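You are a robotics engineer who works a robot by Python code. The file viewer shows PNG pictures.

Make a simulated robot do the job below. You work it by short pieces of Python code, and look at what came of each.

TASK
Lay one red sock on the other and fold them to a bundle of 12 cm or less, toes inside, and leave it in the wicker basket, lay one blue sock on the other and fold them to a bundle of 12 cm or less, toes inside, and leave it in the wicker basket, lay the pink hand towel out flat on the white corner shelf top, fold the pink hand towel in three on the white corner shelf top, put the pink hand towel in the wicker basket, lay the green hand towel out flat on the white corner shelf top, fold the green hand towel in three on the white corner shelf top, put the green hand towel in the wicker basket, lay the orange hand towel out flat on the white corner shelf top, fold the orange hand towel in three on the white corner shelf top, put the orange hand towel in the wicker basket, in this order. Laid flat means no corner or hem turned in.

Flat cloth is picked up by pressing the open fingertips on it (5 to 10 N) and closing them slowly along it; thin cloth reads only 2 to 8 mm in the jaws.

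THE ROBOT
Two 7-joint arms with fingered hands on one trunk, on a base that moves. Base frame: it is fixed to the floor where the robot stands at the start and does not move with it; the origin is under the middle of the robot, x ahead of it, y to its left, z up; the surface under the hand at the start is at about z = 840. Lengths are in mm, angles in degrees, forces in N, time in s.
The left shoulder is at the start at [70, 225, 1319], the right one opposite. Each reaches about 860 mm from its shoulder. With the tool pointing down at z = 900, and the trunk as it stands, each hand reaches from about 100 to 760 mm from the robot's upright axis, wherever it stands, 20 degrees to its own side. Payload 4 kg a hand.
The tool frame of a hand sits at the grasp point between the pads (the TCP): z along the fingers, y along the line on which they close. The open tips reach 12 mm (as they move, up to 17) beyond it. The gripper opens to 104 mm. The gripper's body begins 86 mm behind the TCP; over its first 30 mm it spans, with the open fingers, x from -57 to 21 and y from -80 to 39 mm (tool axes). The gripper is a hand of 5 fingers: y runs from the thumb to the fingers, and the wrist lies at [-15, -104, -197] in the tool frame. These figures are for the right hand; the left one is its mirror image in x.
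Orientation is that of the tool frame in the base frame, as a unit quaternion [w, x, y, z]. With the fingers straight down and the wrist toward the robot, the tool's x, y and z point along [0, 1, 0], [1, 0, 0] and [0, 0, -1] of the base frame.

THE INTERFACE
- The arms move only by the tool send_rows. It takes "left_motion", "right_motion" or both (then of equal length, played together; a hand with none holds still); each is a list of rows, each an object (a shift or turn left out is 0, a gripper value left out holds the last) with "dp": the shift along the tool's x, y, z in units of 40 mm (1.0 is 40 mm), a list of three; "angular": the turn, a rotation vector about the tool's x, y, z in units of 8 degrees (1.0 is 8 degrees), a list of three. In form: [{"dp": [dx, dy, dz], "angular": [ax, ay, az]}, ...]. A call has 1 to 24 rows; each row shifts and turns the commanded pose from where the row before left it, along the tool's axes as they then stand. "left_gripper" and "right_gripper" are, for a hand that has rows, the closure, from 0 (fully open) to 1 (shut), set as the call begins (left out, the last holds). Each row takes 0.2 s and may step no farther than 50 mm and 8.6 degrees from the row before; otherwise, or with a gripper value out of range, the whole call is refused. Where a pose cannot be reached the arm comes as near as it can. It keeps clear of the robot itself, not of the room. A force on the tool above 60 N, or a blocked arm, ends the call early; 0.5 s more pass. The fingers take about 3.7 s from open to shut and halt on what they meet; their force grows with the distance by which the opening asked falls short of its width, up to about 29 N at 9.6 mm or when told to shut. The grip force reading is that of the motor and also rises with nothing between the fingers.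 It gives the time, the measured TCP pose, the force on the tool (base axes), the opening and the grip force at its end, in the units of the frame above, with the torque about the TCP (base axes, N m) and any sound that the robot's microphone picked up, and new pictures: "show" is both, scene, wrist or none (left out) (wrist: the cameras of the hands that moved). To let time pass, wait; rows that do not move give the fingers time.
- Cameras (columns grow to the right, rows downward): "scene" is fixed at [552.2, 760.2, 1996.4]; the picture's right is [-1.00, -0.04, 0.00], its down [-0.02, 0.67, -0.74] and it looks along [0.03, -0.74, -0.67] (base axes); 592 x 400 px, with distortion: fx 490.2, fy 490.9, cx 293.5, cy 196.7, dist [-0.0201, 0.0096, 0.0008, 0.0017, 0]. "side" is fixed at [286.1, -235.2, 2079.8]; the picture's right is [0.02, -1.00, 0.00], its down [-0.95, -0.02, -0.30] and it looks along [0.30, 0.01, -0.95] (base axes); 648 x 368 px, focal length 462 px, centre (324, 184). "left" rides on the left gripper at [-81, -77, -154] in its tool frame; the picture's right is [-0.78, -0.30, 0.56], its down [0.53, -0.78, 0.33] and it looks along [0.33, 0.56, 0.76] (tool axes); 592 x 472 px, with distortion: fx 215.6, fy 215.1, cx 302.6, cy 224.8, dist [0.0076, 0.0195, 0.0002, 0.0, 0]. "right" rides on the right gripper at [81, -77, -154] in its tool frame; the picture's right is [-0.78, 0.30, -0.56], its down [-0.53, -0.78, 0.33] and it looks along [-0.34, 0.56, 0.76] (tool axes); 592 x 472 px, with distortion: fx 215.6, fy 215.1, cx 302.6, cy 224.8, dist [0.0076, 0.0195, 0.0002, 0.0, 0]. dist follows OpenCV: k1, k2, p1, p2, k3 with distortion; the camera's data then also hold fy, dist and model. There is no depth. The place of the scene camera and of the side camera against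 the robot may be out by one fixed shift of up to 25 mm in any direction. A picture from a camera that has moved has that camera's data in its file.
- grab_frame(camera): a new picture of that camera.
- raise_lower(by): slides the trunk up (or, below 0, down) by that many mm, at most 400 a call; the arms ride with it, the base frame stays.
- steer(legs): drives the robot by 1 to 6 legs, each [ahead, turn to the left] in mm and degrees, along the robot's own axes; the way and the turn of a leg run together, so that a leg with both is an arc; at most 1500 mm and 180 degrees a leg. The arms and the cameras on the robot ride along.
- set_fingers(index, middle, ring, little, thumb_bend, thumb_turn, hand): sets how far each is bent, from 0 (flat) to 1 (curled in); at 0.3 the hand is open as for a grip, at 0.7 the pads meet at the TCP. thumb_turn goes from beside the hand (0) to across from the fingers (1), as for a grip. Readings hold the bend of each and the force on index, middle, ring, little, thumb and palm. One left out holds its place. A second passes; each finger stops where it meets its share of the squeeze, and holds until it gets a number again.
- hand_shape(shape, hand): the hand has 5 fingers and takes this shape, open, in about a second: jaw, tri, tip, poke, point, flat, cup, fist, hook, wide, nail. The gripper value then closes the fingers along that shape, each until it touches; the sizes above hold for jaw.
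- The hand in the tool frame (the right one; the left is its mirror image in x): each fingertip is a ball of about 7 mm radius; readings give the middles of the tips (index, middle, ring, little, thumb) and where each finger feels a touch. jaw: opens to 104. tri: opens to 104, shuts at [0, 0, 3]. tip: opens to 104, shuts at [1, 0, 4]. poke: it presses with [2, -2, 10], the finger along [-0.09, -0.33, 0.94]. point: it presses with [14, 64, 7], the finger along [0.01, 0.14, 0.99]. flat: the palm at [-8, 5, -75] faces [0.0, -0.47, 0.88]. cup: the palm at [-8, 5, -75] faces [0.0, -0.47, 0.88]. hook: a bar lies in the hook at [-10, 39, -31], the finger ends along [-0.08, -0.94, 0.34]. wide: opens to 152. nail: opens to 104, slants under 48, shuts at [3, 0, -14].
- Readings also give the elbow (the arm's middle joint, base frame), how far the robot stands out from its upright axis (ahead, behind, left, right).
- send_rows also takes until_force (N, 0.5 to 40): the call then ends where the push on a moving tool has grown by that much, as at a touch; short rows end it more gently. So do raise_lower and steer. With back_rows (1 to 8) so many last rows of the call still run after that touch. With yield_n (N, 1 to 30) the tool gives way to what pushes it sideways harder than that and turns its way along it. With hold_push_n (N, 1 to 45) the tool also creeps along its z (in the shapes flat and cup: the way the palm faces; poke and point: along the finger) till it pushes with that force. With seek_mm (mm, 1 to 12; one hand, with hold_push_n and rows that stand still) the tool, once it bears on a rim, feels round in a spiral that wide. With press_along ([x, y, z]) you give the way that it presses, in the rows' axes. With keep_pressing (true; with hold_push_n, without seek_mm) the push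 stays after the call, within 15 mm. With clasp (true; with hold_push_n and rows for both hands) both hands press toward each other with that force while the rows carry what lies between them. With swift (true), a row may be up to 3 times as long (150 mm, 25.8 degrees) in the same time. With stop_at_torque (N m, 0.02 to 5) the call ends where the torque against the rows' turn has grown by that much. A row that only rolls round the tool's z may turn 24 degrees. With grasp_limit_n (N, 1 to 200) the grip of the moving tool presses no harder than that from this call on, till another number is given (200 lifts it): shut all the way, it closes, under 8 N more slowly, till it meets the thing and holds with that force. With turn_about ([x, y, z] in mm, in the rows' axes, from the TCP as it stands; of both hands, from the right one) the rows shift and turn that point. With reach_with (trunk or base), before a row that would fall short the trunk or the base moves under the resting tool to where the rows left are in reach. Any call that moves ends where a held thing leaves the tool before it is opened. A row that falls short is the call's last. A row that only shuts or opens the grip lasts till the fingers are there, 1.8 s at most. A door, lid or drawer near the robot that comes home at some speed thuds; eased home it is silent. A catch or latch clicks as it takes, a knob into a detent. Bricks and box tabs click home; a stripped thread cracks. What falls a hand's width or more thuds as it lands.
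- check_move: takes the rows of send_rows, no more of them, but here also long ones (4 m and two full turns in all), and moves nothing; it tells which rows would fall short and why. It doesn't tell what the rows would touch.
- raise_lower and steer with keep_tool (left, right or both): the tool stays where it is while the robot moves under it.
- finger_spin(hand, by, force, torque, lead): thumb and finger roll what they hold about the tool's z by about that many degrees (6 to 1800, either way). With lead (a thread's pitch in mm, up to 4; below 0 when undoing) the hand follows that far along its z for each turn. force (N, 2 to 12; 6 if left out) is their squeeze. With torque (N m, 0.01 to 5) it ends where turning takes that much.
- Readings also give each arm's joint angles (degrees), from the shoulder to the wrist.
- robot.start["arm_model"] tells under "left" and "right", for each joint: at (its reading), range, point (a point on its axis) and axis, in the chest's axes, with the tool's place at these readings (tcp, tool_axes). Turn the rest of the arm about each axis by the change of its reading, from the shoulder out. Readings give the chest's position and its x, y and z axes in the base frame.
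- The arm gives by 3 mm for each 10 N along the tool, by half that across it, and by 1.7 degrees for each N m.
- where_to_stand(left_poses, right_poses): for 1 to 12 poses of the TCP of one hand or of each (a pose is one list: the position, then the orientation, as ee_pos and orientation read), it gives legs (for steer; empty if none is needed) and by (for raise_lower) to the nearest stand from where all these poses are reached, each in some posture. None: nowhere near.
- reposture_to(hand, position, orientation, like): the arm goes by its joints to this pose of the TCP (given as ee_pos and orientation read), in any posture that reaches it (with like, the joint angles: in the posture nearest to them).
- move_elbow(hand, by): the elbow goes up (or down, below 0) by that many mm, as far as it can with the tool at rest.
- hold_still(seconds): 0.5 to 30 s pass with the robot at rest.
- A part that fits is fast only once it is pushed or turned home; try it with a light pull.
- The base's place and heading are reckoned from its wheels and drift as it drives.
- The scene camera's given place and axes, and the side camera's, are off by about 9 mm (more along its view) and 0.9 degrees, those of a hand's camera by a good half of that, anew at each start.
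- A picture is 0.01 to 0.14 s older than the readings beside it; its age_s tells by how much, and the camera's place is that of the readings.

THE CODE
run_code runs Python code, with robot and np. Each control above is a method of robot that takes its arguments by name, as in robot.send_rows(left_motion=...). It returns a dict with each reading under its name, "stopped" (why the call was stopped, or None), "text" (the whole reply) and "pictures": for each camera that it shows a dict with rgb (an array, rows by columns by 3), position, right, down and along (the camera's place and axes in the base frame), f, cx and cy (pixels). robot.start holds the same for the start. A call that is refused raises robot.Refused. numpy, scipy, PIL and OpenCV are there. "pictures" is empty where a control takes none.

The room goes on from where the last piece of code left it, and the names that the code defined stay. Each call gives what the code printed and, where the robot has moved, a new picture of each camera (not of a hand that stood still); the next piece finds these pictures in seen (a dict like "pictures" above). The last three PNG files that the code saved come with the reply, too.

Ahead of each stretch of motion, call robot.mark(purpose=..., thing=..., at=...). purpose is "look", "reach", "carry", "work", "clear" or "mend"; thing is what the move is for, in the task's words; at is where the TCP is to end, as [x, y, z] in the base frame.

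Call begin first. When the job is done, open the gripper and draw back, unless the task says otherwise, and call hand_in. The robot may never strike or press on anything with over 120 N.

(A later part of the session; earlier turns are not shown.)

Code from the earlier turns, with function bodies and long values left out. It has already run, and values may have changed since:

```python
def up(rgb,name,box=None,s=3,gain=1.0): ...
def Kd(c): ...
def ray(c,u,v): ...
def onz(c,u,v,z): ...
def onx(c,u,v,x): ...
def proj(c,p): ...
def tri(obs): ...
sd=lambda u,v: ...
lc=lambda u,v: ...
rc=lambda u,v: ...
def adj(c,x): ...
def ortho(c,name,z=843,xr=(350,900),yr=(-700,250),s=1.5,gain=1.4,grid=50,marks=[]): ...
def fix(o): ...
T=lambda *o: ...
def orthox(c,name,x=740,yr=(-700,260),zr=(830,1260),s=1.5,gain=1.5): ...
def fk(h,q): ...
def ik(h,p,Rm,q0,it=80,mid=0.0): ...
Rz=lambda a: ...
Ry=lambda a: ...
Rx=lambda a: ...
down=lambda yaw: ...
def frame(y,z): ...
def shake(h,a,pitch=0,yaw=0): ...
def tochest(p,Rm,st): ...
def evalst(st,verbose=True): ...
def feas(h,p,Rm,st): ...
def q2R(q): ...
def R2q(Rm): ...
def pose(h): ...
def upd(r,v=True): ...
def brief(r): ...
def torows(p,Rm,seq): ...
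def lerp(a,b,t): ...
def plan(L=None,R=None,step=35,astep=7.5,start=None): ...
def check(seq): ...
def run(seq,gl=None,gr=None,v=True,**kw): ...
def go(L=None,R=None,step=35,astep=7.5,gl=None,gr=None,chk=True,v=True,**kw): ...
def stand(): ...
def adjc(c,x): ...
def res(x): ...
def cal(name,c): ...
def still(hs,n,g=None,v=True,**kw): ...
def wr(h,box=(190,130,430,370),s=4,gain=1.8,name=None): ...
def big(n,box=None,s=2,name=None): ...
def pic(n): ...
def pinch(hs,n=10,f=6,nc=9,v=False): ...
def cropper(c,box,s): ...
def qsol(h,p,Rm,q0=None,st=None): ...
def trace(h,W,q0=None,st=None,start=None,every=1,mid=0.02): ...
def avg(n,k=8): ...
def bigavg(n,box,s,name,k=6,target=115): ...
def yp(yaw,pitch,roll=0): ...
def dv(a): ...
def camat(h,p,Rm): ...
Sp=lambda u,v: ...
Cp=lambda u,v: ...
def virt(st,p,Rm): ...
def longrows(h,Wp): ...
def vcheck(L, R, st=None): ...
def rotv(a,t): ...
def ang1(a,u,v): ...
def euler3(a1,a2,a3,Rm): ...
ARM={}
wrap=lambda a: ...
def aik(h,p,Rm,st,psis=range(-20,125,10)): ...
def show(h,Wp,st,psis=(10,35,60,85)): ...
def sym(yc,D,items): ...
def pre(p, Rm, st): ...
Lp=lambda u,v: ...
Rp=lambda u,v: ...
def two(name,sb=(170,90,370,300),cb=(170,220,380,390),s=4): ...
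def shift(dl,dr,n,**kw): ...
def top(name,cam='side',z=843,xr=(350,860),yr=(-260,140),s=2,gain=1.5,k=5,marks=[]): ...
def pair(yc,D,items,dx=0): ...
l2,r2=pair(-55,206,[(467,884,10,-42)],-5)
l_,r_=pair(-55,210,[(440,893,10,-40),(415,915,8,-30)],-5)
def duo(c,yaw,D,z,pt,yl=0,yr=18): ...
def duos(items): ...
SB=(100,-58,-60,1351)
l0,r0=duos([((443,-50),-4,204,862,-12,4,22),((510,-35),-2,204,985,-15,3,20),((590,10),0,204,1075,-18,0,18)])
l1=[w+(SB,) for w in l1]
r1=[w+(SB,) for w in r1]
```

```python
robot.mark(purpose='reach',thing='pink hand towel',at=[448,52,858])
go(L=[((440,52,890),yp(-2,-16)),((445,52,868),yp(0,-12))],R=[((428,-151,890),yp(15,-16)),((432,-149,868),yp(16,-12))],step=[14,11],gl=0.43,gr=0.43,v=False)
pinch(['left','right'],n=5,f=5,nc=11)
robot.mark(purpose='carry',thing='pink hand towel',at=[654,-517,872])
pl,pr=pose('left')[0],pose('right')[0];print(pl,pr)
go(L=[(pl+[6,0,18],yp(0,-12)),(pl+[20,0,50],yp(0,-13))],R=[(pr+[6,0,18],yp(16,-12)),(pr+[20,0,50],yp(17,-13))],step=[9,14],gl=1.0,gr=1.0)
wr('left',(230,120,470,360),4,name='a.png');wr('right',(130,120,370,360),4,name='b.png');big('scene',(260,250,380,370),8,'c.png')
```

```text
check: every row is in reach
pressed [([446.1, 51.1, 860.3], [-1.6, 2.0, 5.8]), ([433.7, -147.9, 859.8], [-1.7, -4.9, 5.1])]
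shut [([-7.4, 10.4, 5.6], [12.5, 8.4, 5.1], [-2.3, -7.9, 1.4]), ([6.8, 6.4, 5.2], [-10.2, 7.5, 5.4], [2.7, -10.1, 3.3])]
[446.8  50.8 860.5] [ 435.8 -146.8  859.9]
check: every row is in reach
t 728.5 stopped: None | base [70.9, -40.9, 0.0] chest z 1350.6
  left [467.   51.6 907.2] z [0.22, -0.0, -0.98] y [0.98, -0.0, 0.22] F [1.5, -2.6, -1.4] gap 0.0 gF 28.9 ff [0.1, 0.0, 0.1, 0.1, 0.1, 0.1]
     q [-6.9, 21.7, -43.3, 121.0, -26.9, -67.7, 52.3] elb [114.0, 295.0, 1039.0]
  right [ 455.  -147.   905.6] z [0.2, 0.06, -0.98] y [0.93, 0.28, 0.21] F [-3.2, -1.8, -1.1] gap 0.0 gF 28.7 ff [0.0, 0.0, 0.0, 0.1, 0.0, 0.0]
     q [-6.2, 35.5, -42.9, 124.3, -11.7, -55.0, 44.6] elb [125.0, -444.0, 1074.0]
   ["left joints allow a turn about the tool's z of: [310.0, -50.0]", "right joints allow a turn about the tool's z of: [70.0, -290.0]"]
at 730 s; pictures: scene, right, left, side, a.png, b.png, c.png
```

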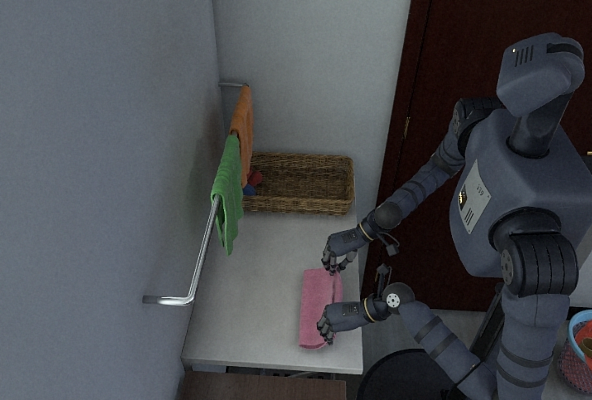

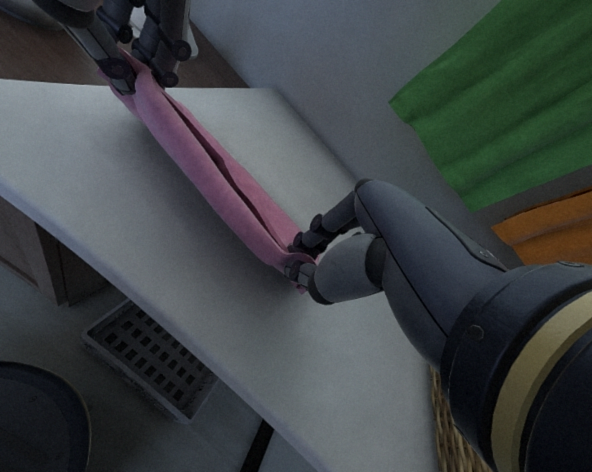

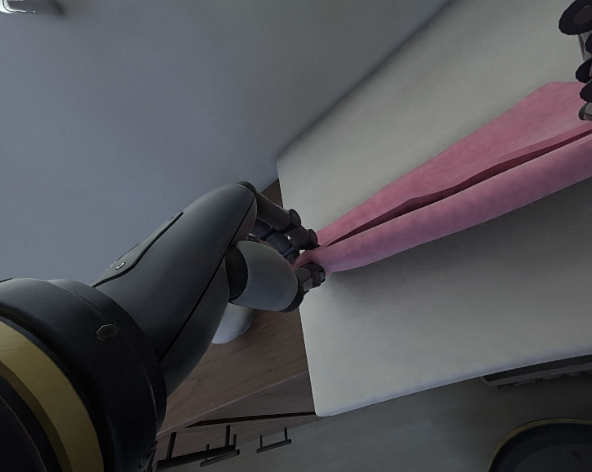

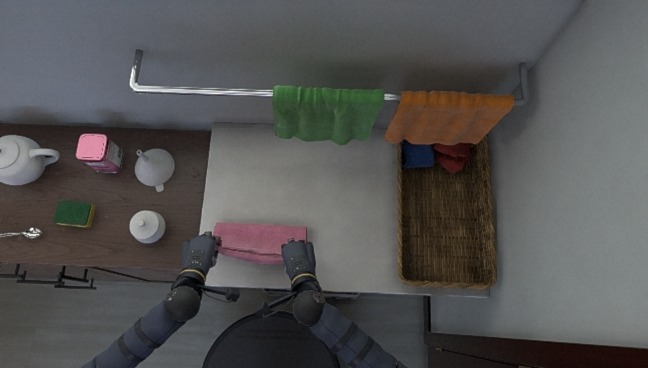

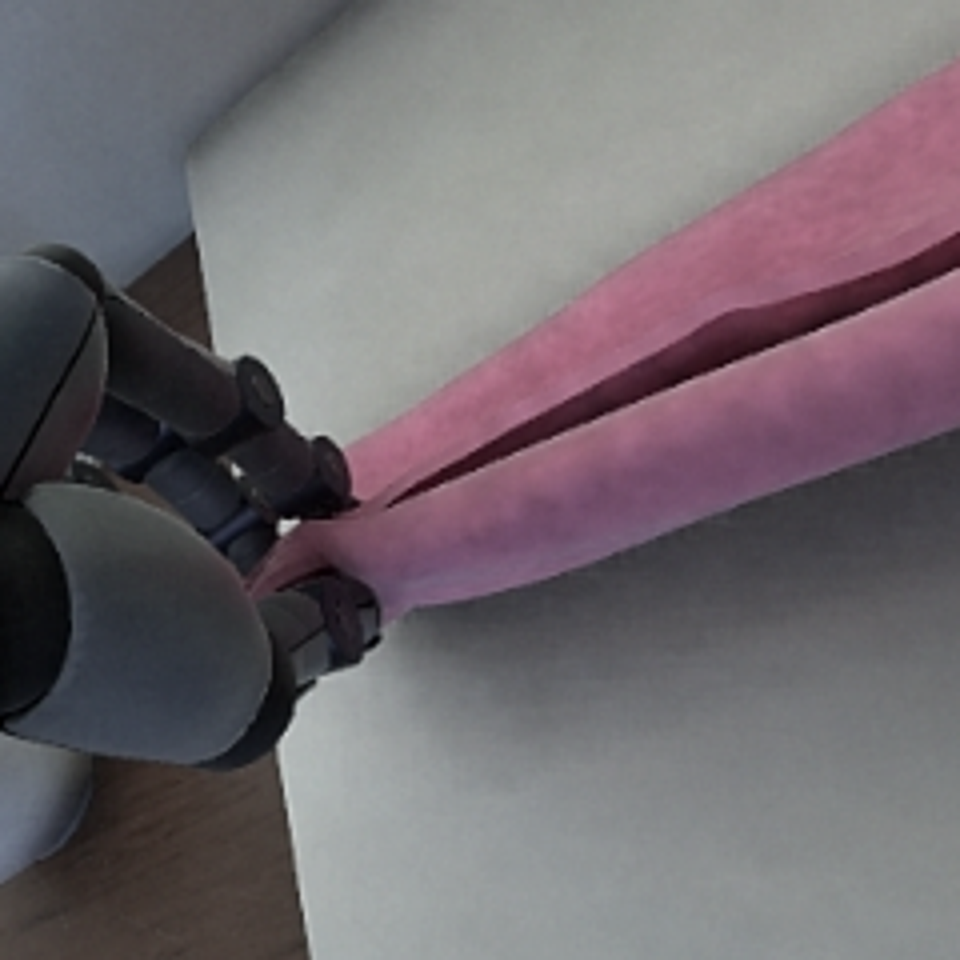

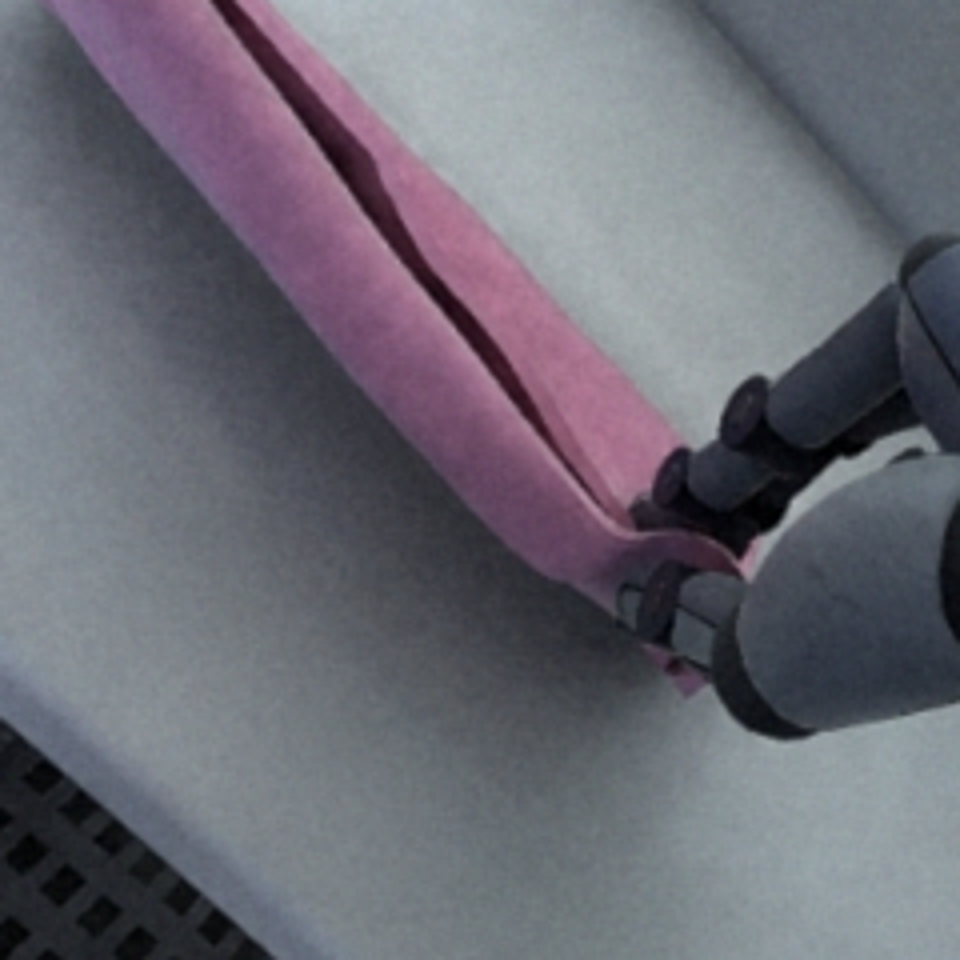

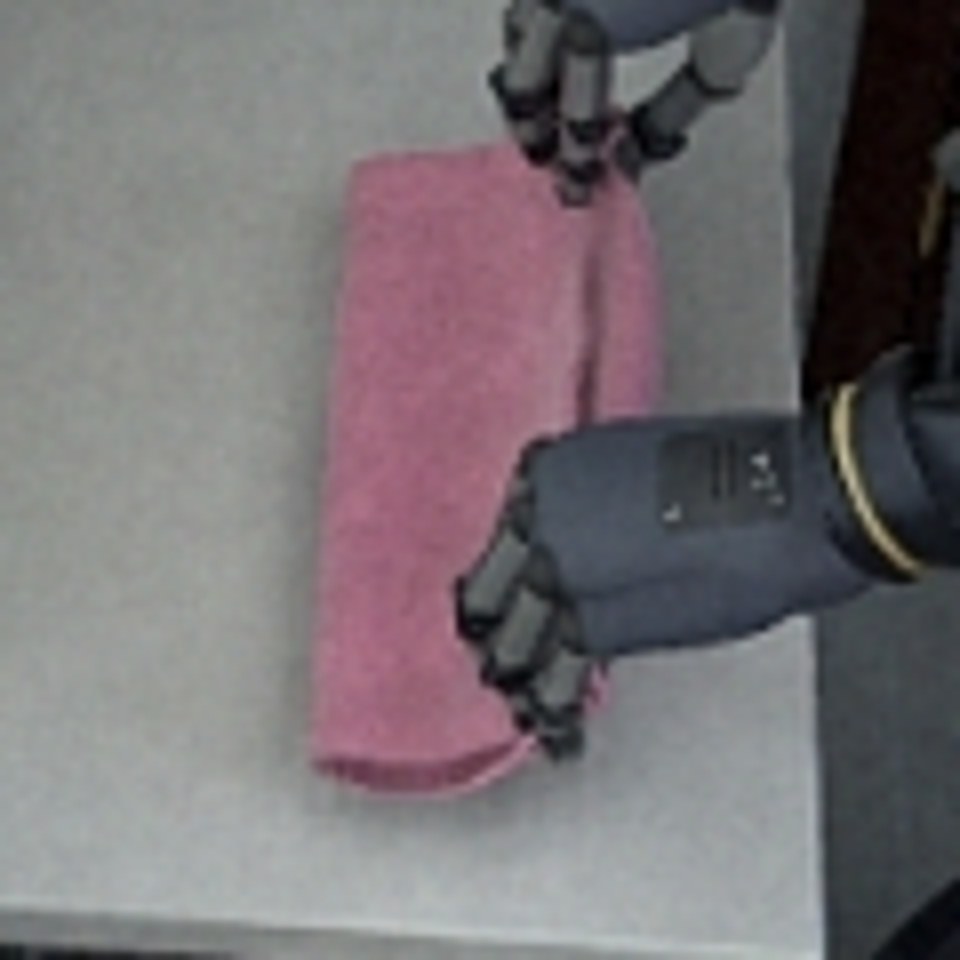

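```python
l0,r0=duos([((515,-35),-3,199,985,-15,3,20),((590,5),0,199,1075,-18,1,19)])
go(L=l0,R=r0,step=[22,28],gl=1.0,gr=1.0,v=False)
big('scene',(220,200,380,370),5,'c.png')
upd(robot.steer(legs=[[35,-60]]))
big('scene',(220,110,400,260),5,'b.png')
```

```text
check: every row is in reach
t 736.7 stopped: None | base [94.2, -52.6, -58.9] chest z 1350.6
  left [ 487.9 -428.5 1075.4] z [0.16, -0.26, -0.95] y [0.51, -0.8, 0.31] F [-2.1, 0.7, -0.6] gap 0.0 gF 29.0 ff [0.0, 0.0, 0.0, 0.1, 0.0, 0.0]
     q [17.4, 21.9, -30.5, 126.9, -3.9, -84.8, 37.8] elb [480.0, -33.0, 1060.0]
  right [ 317.5 -530.6 1074.8] z [0.23, -0.2, -0.95] y [0.73, -0.61, 0.31] F [-0.6, 0.6, -0.2] gap 0.0 gF 29.0 ff [0.0, 0.0, 0.0, 0.0, 0.1, 0.1]
     q [25.6, 23.5, -40.4, 122.9, 8.8, -76.3, 33.1] elb [-85.0, -419.0, 1080.0]
at 737 s; pictures: scene, right, left, side, c.png, b.png
```

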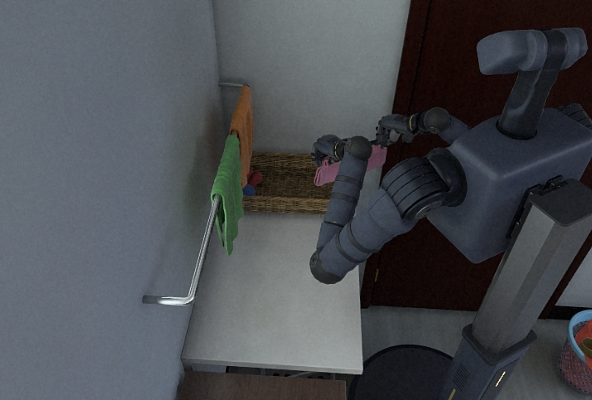

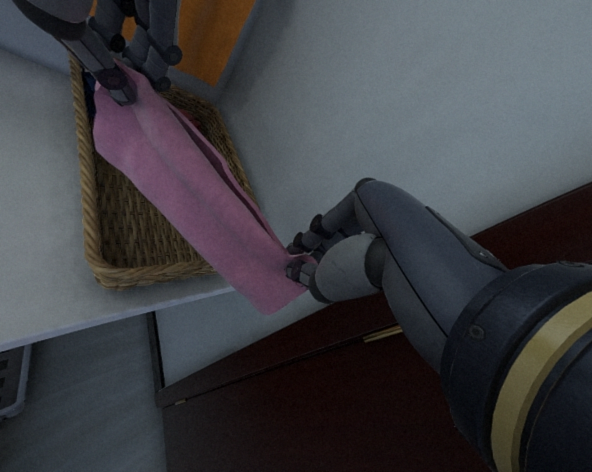

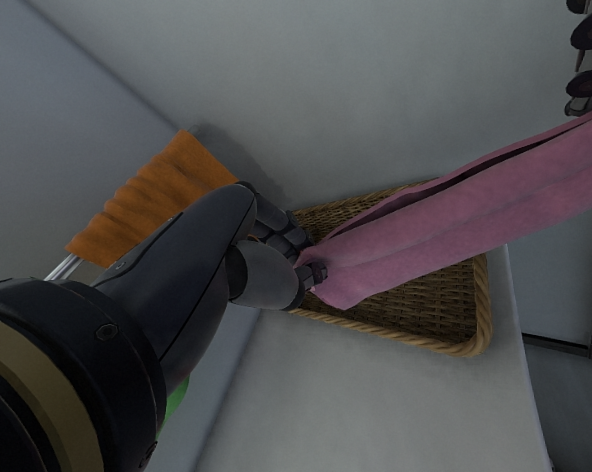

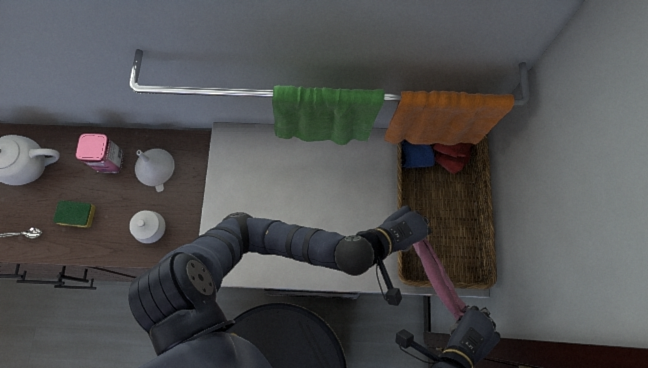

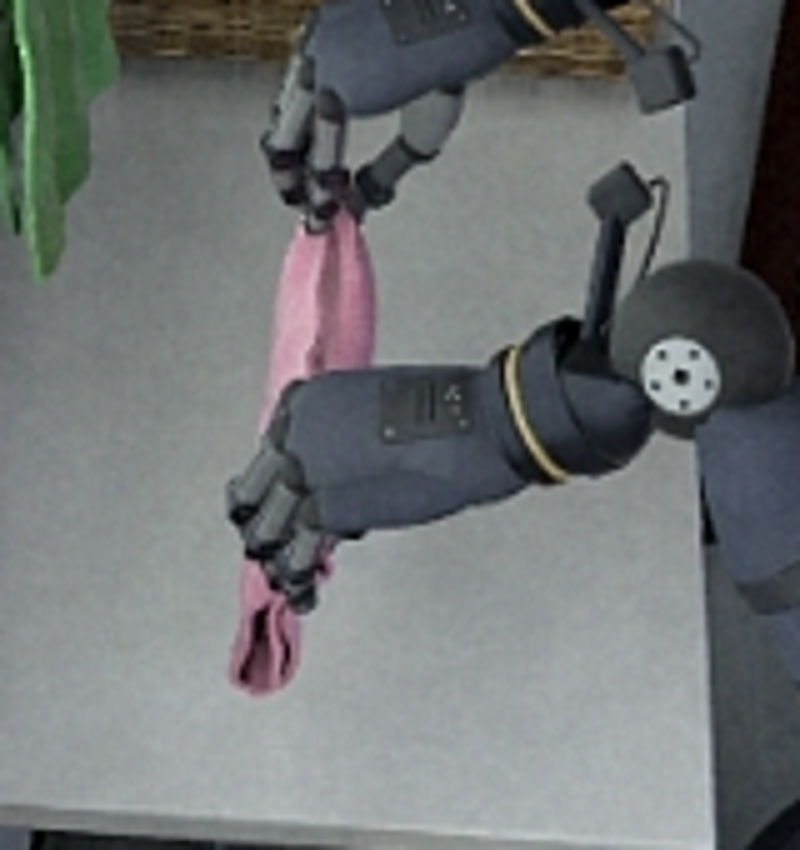

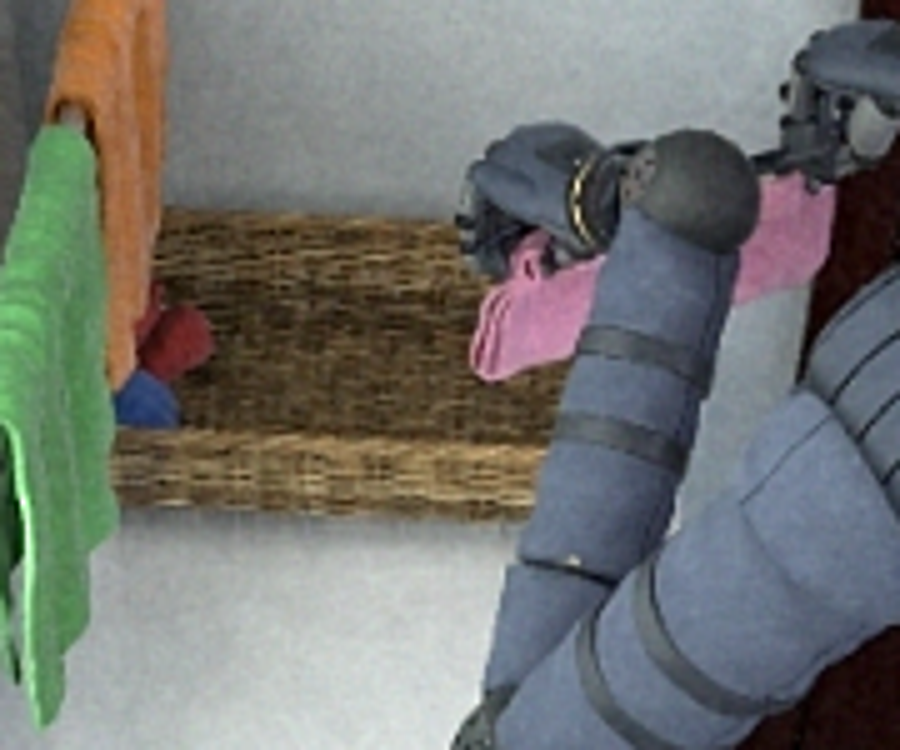

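```python
top('a.png','left',z=921,xr=(330,830),yr=(-700,-380),s=2,gain=2.2,k=3)
top('b.png','right',z=921,xr=(330,830),yr=(-700,-380),s=2,gain=2.2,k=3)
top('c.png','side',z=921,xr=(330,830),yr=(-700,-380),s=2,gain=2,k=3,marks=[])
cs=pic('side');cc=pic('scene')
for h in('left','right'):
    p,Rm=pose(h);print(h,'wrist px side',proj(cs,p+Rm@ARM[h]['w']),'scene',proj(cc,p+Rm@ARM[h]['w']))
```

```text
left wrist px side [[351.4 250. ]] scene [[356.3 150.3]]
right wrist px side [[441.1 385.6]] scene [[434.4 120.1]]
at 737 s; pictures: a.png, b.png, c.png
```

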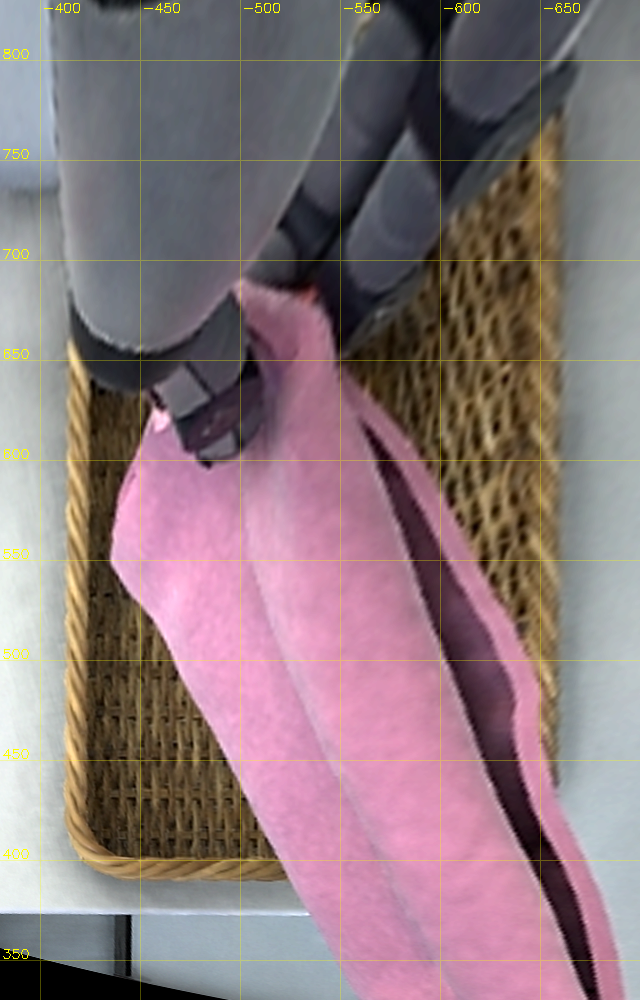

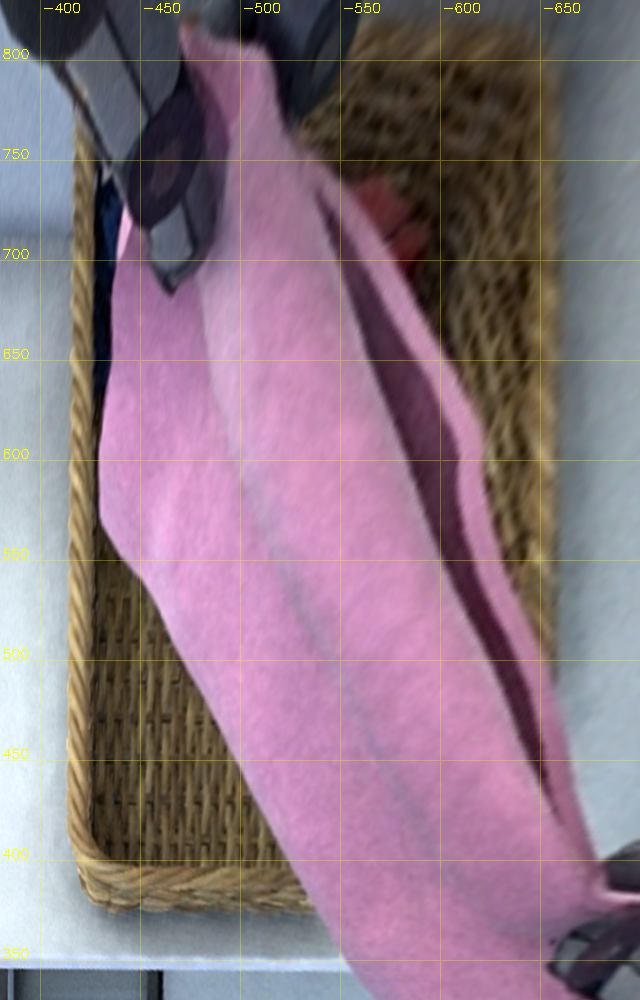

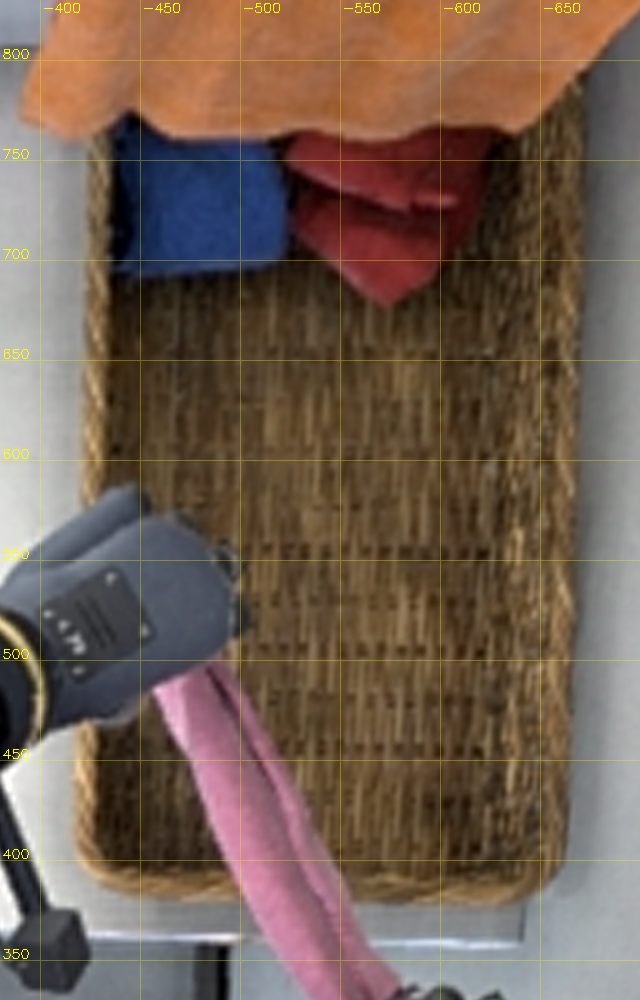

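```python
l1,r1=duos([((515,-550),-80,199,1070,-19,5,21),((559,-580),-90,199,1020,-20,8,22),((559,-590),-90,199,965,-20,8,22)])
l2,r2=duos([((559,-580),-90,199,942,-19,8,22),((559,-548),-90,199,912,-13,8,22),((559,-518),-90,199,880,-7,8,22)])
print(vcheck(l1+l2,r1+r2)[:300])
go(L=l1+l2,R=r1+r2,step=[30,22,16,12,14,12],gl=1.0,gr=1.0)
top('c.png','side',z=865,xr=(350,830),yr=(-700,-380),s=2,gain=2,k=3)
big('scene',(220,110,400,260),5,'b.png')
```

```text
every row is in reach
left fingertips at the last pose, as now bent (base frame): [[656.0, -531.0, 877.0], [672.0, -522.0, 877.0], [687.0, -514.0, 881.0], [702.0, -512.0, 893.0], [654.0, -513.0, 878.0]]
right fingertips at the last pose, as now bent (base frame): [[469.0, -523.0, 876.0], [448.0, -52
check: every row is in reach
t 743.1 stopped: None | base [94.2, -52.6, -58.9] chest z 1350.1
  left [ 657.2 -518.8  880.6] z [0.02, -0.13, -0.99] y [0.14, -0.98, 0.13] F [-2.9, -0.4, -1.1] gap 0.0 gF 29.0 ff [0.0, 0.0, 0.0, 0.0, 0.1, 0.0]
     q [38.1, 24.1, -34.0, 55.5, 51.4, -39.5, -19.1] elb [537.0, -107.0, 1120.0]
  right [ 459.7 -518.6  881.1] z [0.05, -0.12, -0.99] y [0.37, -0.92, 0.13] F [1.5, -2.0, 0.2] gap 0.0 gF 29.1 ff [0.1, 0.0, 0.1, 0.0, 0.0, 0.0]
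     q [43.5, -2.8, -73.6, 63.4, -3.1, -72.2, 81.4] elb [91.0, -411.0, 1116.0]
   ["left joints allow a turn about the tool's z of: [40.0, -110.0]", "right joints allow a turn about the tool's z of: [20.0, -70.0]"]
at 743 s; pictures: scene, right, left, side, c.png, b.png
```

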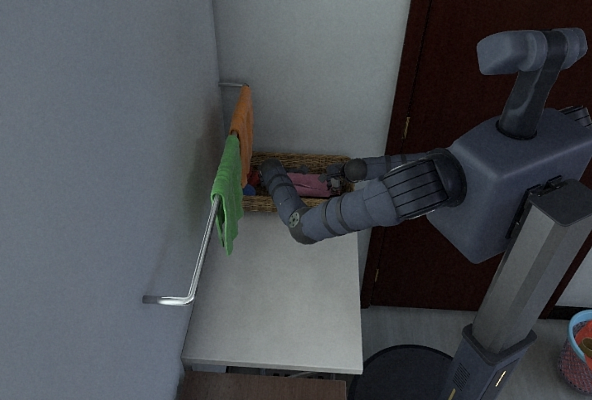

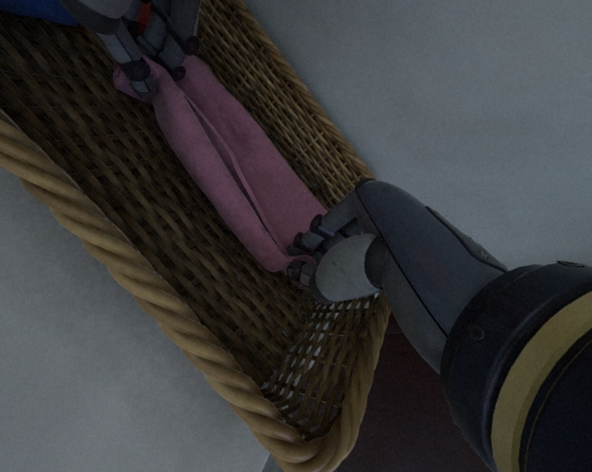

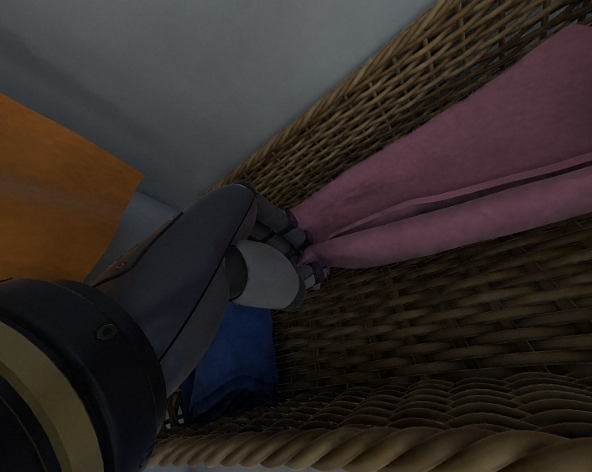

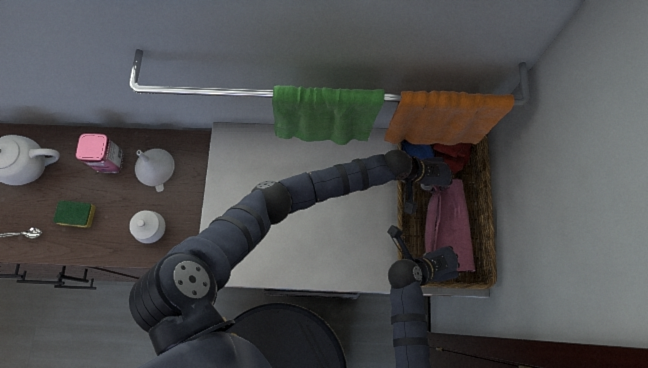

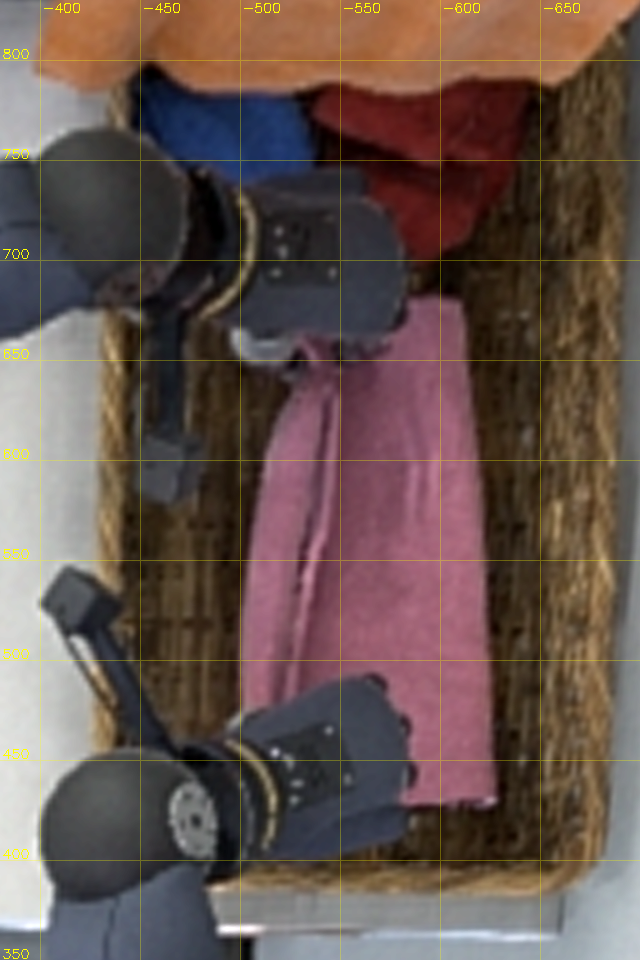

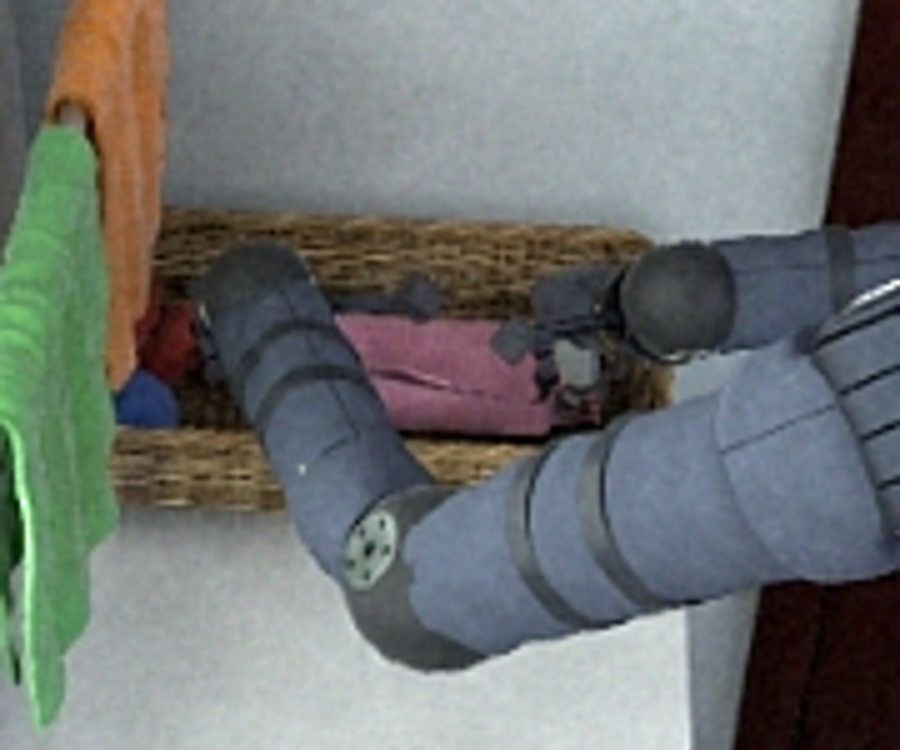

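```python
l2,r2=duos([((559,-511),-89,199,870,-4,7,21)])
go(L=l2,R=r2,step=8,gl=1.0,gr=1.0,v=False)
robot.mark(purpose='clear',thing='pink hand towel',at=[640,-470,1010])
still(['left','right'],5,0.64,v=False)
l2,r2=duos([((559,-493),-89,201,876,0,7,21),((559,-486),-89,203,915,0,7,21),((548,-480),-86,206,990,-5,7,21)])
go(L=l2,R=r2,step=[8,13,25],gl=0.62,gr=0.62)
top('c.png','side',z=862,xr=(350,830),yr=(-700,-380),s=2,gain=2,k=3)
top('a.png','left',z=862,xr=(350,830),yr=(-700,-380),s=2,gain=2.6,k=3)
top('b.png','right',z=862,xr=(350,830),yr=(-700,-380),s=2,gain=2.6,k=3)
```

```text
check: every row is in reach
check: every row is in reach
t 749.8 stopped: None | base [94.2, -52.6, -58.9] chest z 1350.4
  left [ 651.6 -472.4  986.2] z [0.02, -0.06, -1.0] y [0.2, -0.98, 0.07] F [0.9, -0.5, -1.2] gap 39.6 gF 0.1 ff [0.0, 0.0, 0.0, 0.0, 0.1, 0.1]
     q [35.7, 35.1, -31.2, 83.0, 44.2, -59.2, 1.2] elb [572.0, -54.0, 1136.0]
  right [ 442.2 -488.   986.1] z [0.03, -0.07, -1.0] y [0.43, -0.9, 0.07] F [-3.6, -0.5, -0.5] gap 38.2 gF 0.0 ff [0.1, 0.1, 0.1, 0.1, 0.1, 0.1]
     q [55.5, 4.3, -79.6, 86.0, 14.3, -88.7, 82.2] elb [79.0, -469.0, 1166.0]
   ["left joints allow a turn about the tool's z of: [80.0, -150.0]", "right joints allow a turn about the tool's z of: [50.0, -150.0]"]
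at 750 s; pictures: scene, right, left, side, c.png, a.png, b.png
```

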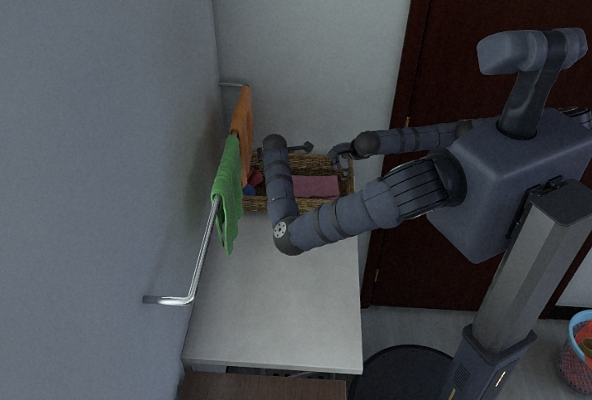

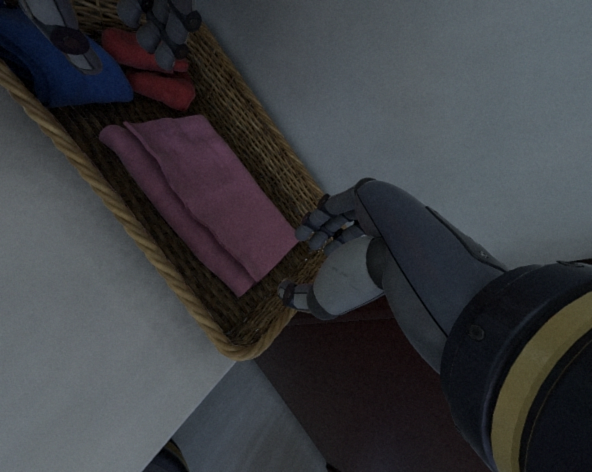

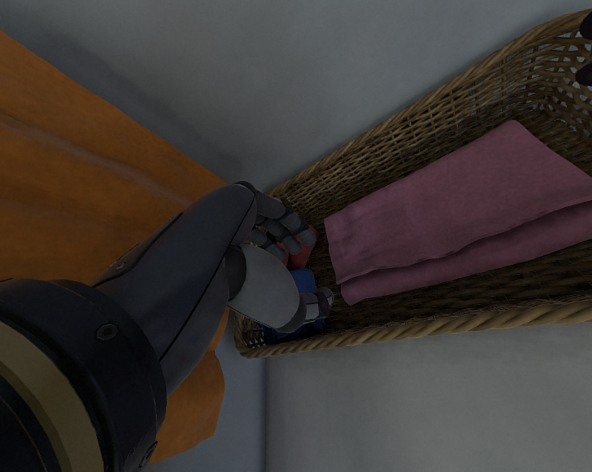

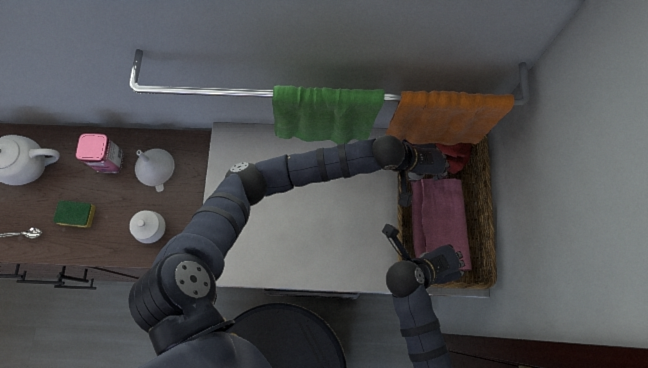

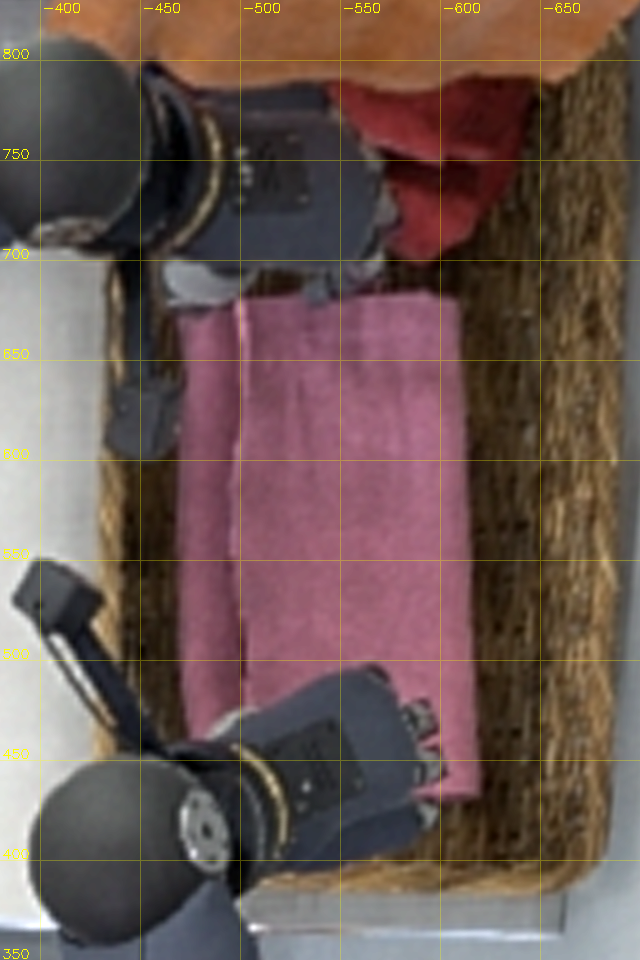

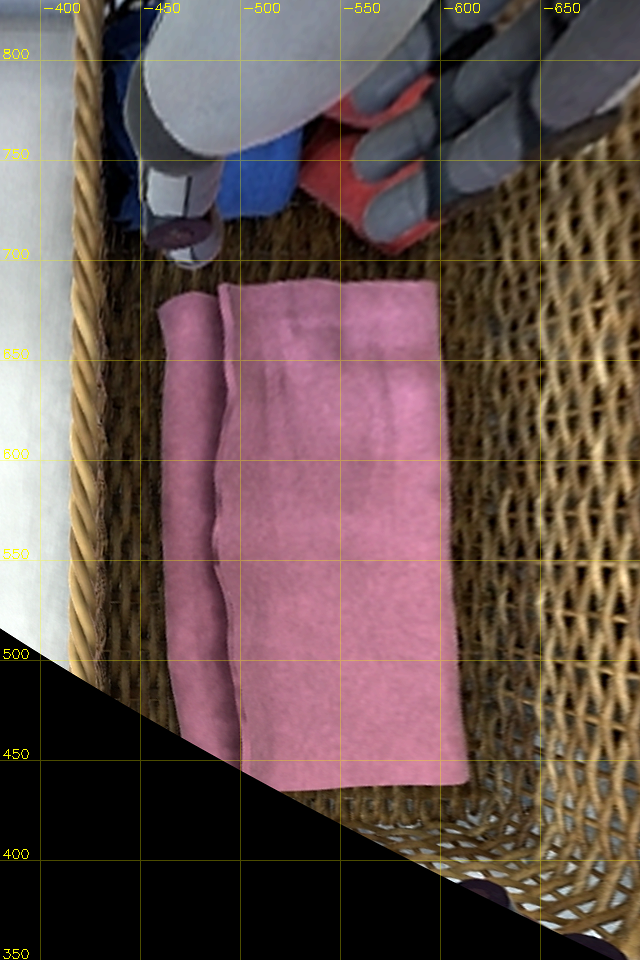

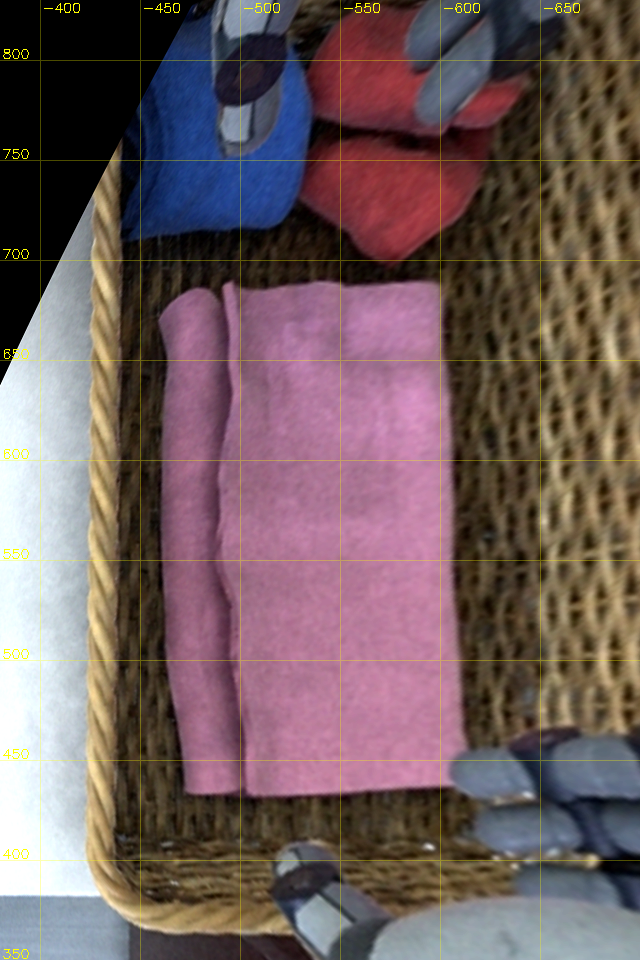

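```python
robot.mark(purpose='reach',thing='green hand towel',at=[741,-122,1022])
SF=(72,-42,0,1351)
pl=pre((600,-5,1050),shake('left',45,20),SF);pr=pre((560,-215,1050),shake('right',40,20),SF)
print(pl[0],pr[0])
Lw=[((540,-470,1030),Rz(-62)@shake('left',30,55)),pl]
Rw=[((340,-510,1030),Rz(-62)@shake('right',20,55)),pr]
Lg=[((690,-62,1026),shake('left',52,8),SF),((741,-122,1022),shake('left',55,5),SF)]
Rg=[((680,-360,1030),shake('right',42,8),SF),((738,-318,1028),shake('right',45,5),SF)]
l1_,r1_=sym(-220,200,[(700,1050,50,15),(668,1130,50,20)])
l2_,r2_=sym(-190,200,[(635,1330,48,22),(590,1570,47,18)])
l3_,r3_=sym(-60,200,[(670,1330,43,45),(712,1262,42,52)])
ad=lambda Wp:[w+(SF,) for w in Wp]
print(vcheck(Lw+Lg+ad(l1_+l2_+l3_),Rw+Rg+ad(r1_+r2_+r3_))[:500])
show('left',Lw+Lg+ad(l1_+l2_+l3_),stand());print();show('right',Rw+Rg+ad(r1_+r2_+r3_),stand())
```

```text
[ 398.6 -485.6 1049.4] [ 198.1 -559.8 1049.4]
every row is in reach
left fingertips at the last pose, as now bent (base frame): [[518.0, -563.0, 1249.0], [511.0, -552.0, 1239.0], [506.0, -538.0, 1231.0], [506.0, -518.0, 1227.0], [469.0, -560.0, 1275.0]]
right fingertips at the last pose, as now bent (base frame): [[318.0, -685.0, 1249.0], [311.0, -674.0, 1238.0], [301.0, -663.0, 1230.0], [284.0, -654.0, 1226.0], [337.0, -642.0, 1274.0]]
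[ 540 -470 1030] d407 10:[6, -3, -92, 101] | 35:[24, 11, -90, 122] | 60:[39, 24, -84, 142] | 85:[46, 34, -74, 160]
[ 399 -486 1049] d370 10:[10, -27, -47, 128] | 35:[26, -30, -58, 152] | 60:[35, -27, -68, 174] | 85:[35, -21, -77, -165]
[ 690  -62 1026] d489 10:[3, -43, -21, 143] | 35:[15, -49, -34, 170] | 60:[23, -46, -47, -172] | 85:[23, -38, -59, -155]
[ 741 -122 1022] d555 10:[-5, -70, -15, 170] | 35:[5, -63, -28, -174] | 60:[10, -54, -40, -161] | 85:[10, -43, -51, -148]
[ 700 -120 1050] d492 10:[-3, -35, -37, 138] | 35:[8, -34, -47, 160] | 60:[15, -28, -56, 179] | 85:[14, -20, -63, -162]
[ 668 -120 1130] d426 10:[-3, -23, -58, 125] | 35:[10, -18, -65, 146] | 60:[17, -12, -70, 168] | 85:[18, -4, -73, -171]
[ 635  -90 1330] d355 10:[-14, -15, -95, 110] | 35:[3, -1, -99, 132] | 60:[16, 14, -96, 155] | 85:[23, 26, -88, 176]
[ 590  -90 1570] d414 35:[-13, 4, -120, 121] | 60:[3, 29, -114, 143] | 85:[15, 48, -101, 160]
[ 670   40 1330] d393 10:[-3, 6, -121, 107] | 35:[16, 30, -114, 130] | 60:[31, 49, -100, 147] | 85:[40, 62, -83, 159]
[ 712   40 1262] d440 10:[-2, 7, -113, 107] | 35:[15, 29, -107, 127] | 60:[29, 48, -95, 142] | 85:[36, 63, -78, 154]

[ 340 -510 1030] d418 10:[-5, -29, -109, 127] | 35:[7, -6, -115, 148] | 60:[15, 17, -113, 170] | 85:[16, 38, -104, -170]
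[ 198 -560 1049] d318 10:[9, -5, -38, 103] | 35:[30, -22, -44, 138] | 60:[49, -30, -54, 165] | 85:[60, -32, -66, -172]
[ 680 -360 1030] d467 10:[8, 64, -27, 35] | 35:[26, 49, -11, 67] | 60:[43, -51, -11, -175] | 85:[58, -64, -27, -145]
[ 738 -318 1028] d511 10:[10, 74, -20, 24] | 35:[25, 65, -4, 52] | 60:[40, -76, -13, -148] | 85:[50, -70, -29, -134]
[ 700 -320 1050] d461 10:[10, 52, -39, 50] | 35:[28, 49, -24, 73] | 60:[45, 16, -13, 124] | 85:[59, -40, -18, -162]
[ 668 -320 1130] d390 10:[12, 40, -58, 69] | 35:[32, 40, -44, 89] | 60:[52, 31, -31, 118] | 85:[69, 5, -24, 162]
[ 635 -290 1330] d312 10:[20, 33, -94, 95] | 35:[41, 42, -80, 113] | 60:[63, 46, -64, 131] | 85:[80, 45, -47, 150]
[ 590 -290 1570] d375 10:[30, 45, -116, 111] | 35:[50, 61, -98, 124] | 60:[66, 74, -78, 133] | 85:[68, 84, -57, 137] | 85:[112, 84, -57, 137]
[ 670 -160 1330] d387 10:[2, 11, -121, 106] | 35:[21, 34, -113, 128] | 60:[37, 52, -98, 144] | 85:[46, 64, -80, 155]
[ 712 -160 1262] d434 10:[2, 10, -114, 105] | 35:[20, 32, -106, 124] | 60:[34, 50, -93, 139] | 85:[42, 64, -76, 150]
at 750 s; pictures: scene, side
```

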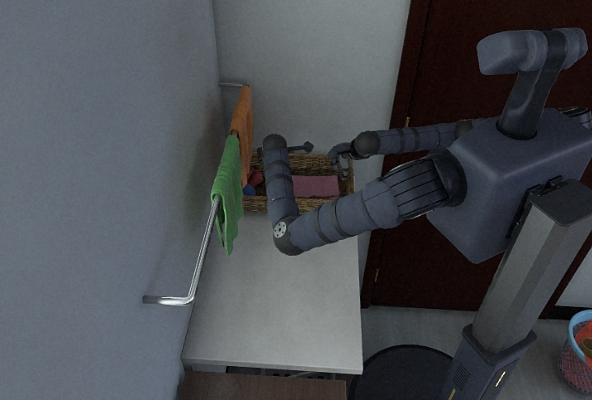

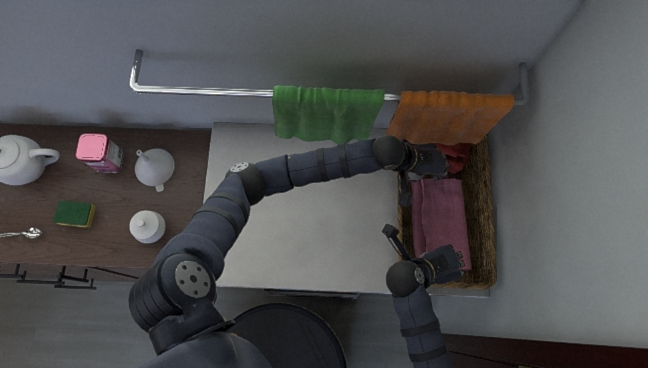

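```python
pl=pre((600,15,1050),shake('left',52,20),SF);pr=pre((555,-190,1050),shake('right',40,20),SF)
Lw=[((545,-462,1030),Rz(-62)@shake('left',33,55)),pl]
Rw=[((345,-505,1030),Rz(-62)@shake('right',20,55)),pr]
go(L=Lw,R=Rw,gl=0.62,gr=0.62,v=False)
upd(robot.steer(legs=[[-35,60]]))
bigavg('side',(260,70,420,160),6.5,'a.png',8,120)
bigavg('left',(296,170,592,472),3.2,'b.png',4)
bigavg('right',(130,20,430,320),3.2,'c.png',4)
```

```text
check: every row is in reach
t 757.8 stopped: None | base [66.1, -40.9, 1.4] chest z 1350.6
  left [ 589.3   26.  1049. ] z [0.59, -0.78, -0.21] y [0.73, 0.63, -0.27] F [0.9, 0.5, -1.6] gap 39.6 gF 0.0 ff [0.0, 0.0, 0.0, 0.0, 0.0, 0.0]
     q [-4.8, 12.5, -24.4, 117.9, -9.3, -39.1, 114.6] elb [123.0, 250.0, 1026.0]
  right [ 548.9 -179.6 1049.3] z [0.71, 0.65, -0.26] y [0.62, -0.76, -0.22] F [0.5, -2.2, -0.6] gap 38.1 gF 0.1 ff [0.1, 0.1, 0.0, 0.0, 0.0, 0.1]
     q [-1.8, 43.2, -41.5, 128.8, -32.3, -55.9, 160.2] elb [154.0, -479.0, 1101.0]
at 758 s; pictures: scene, right, left, side, a.png, b.png, c.png
```

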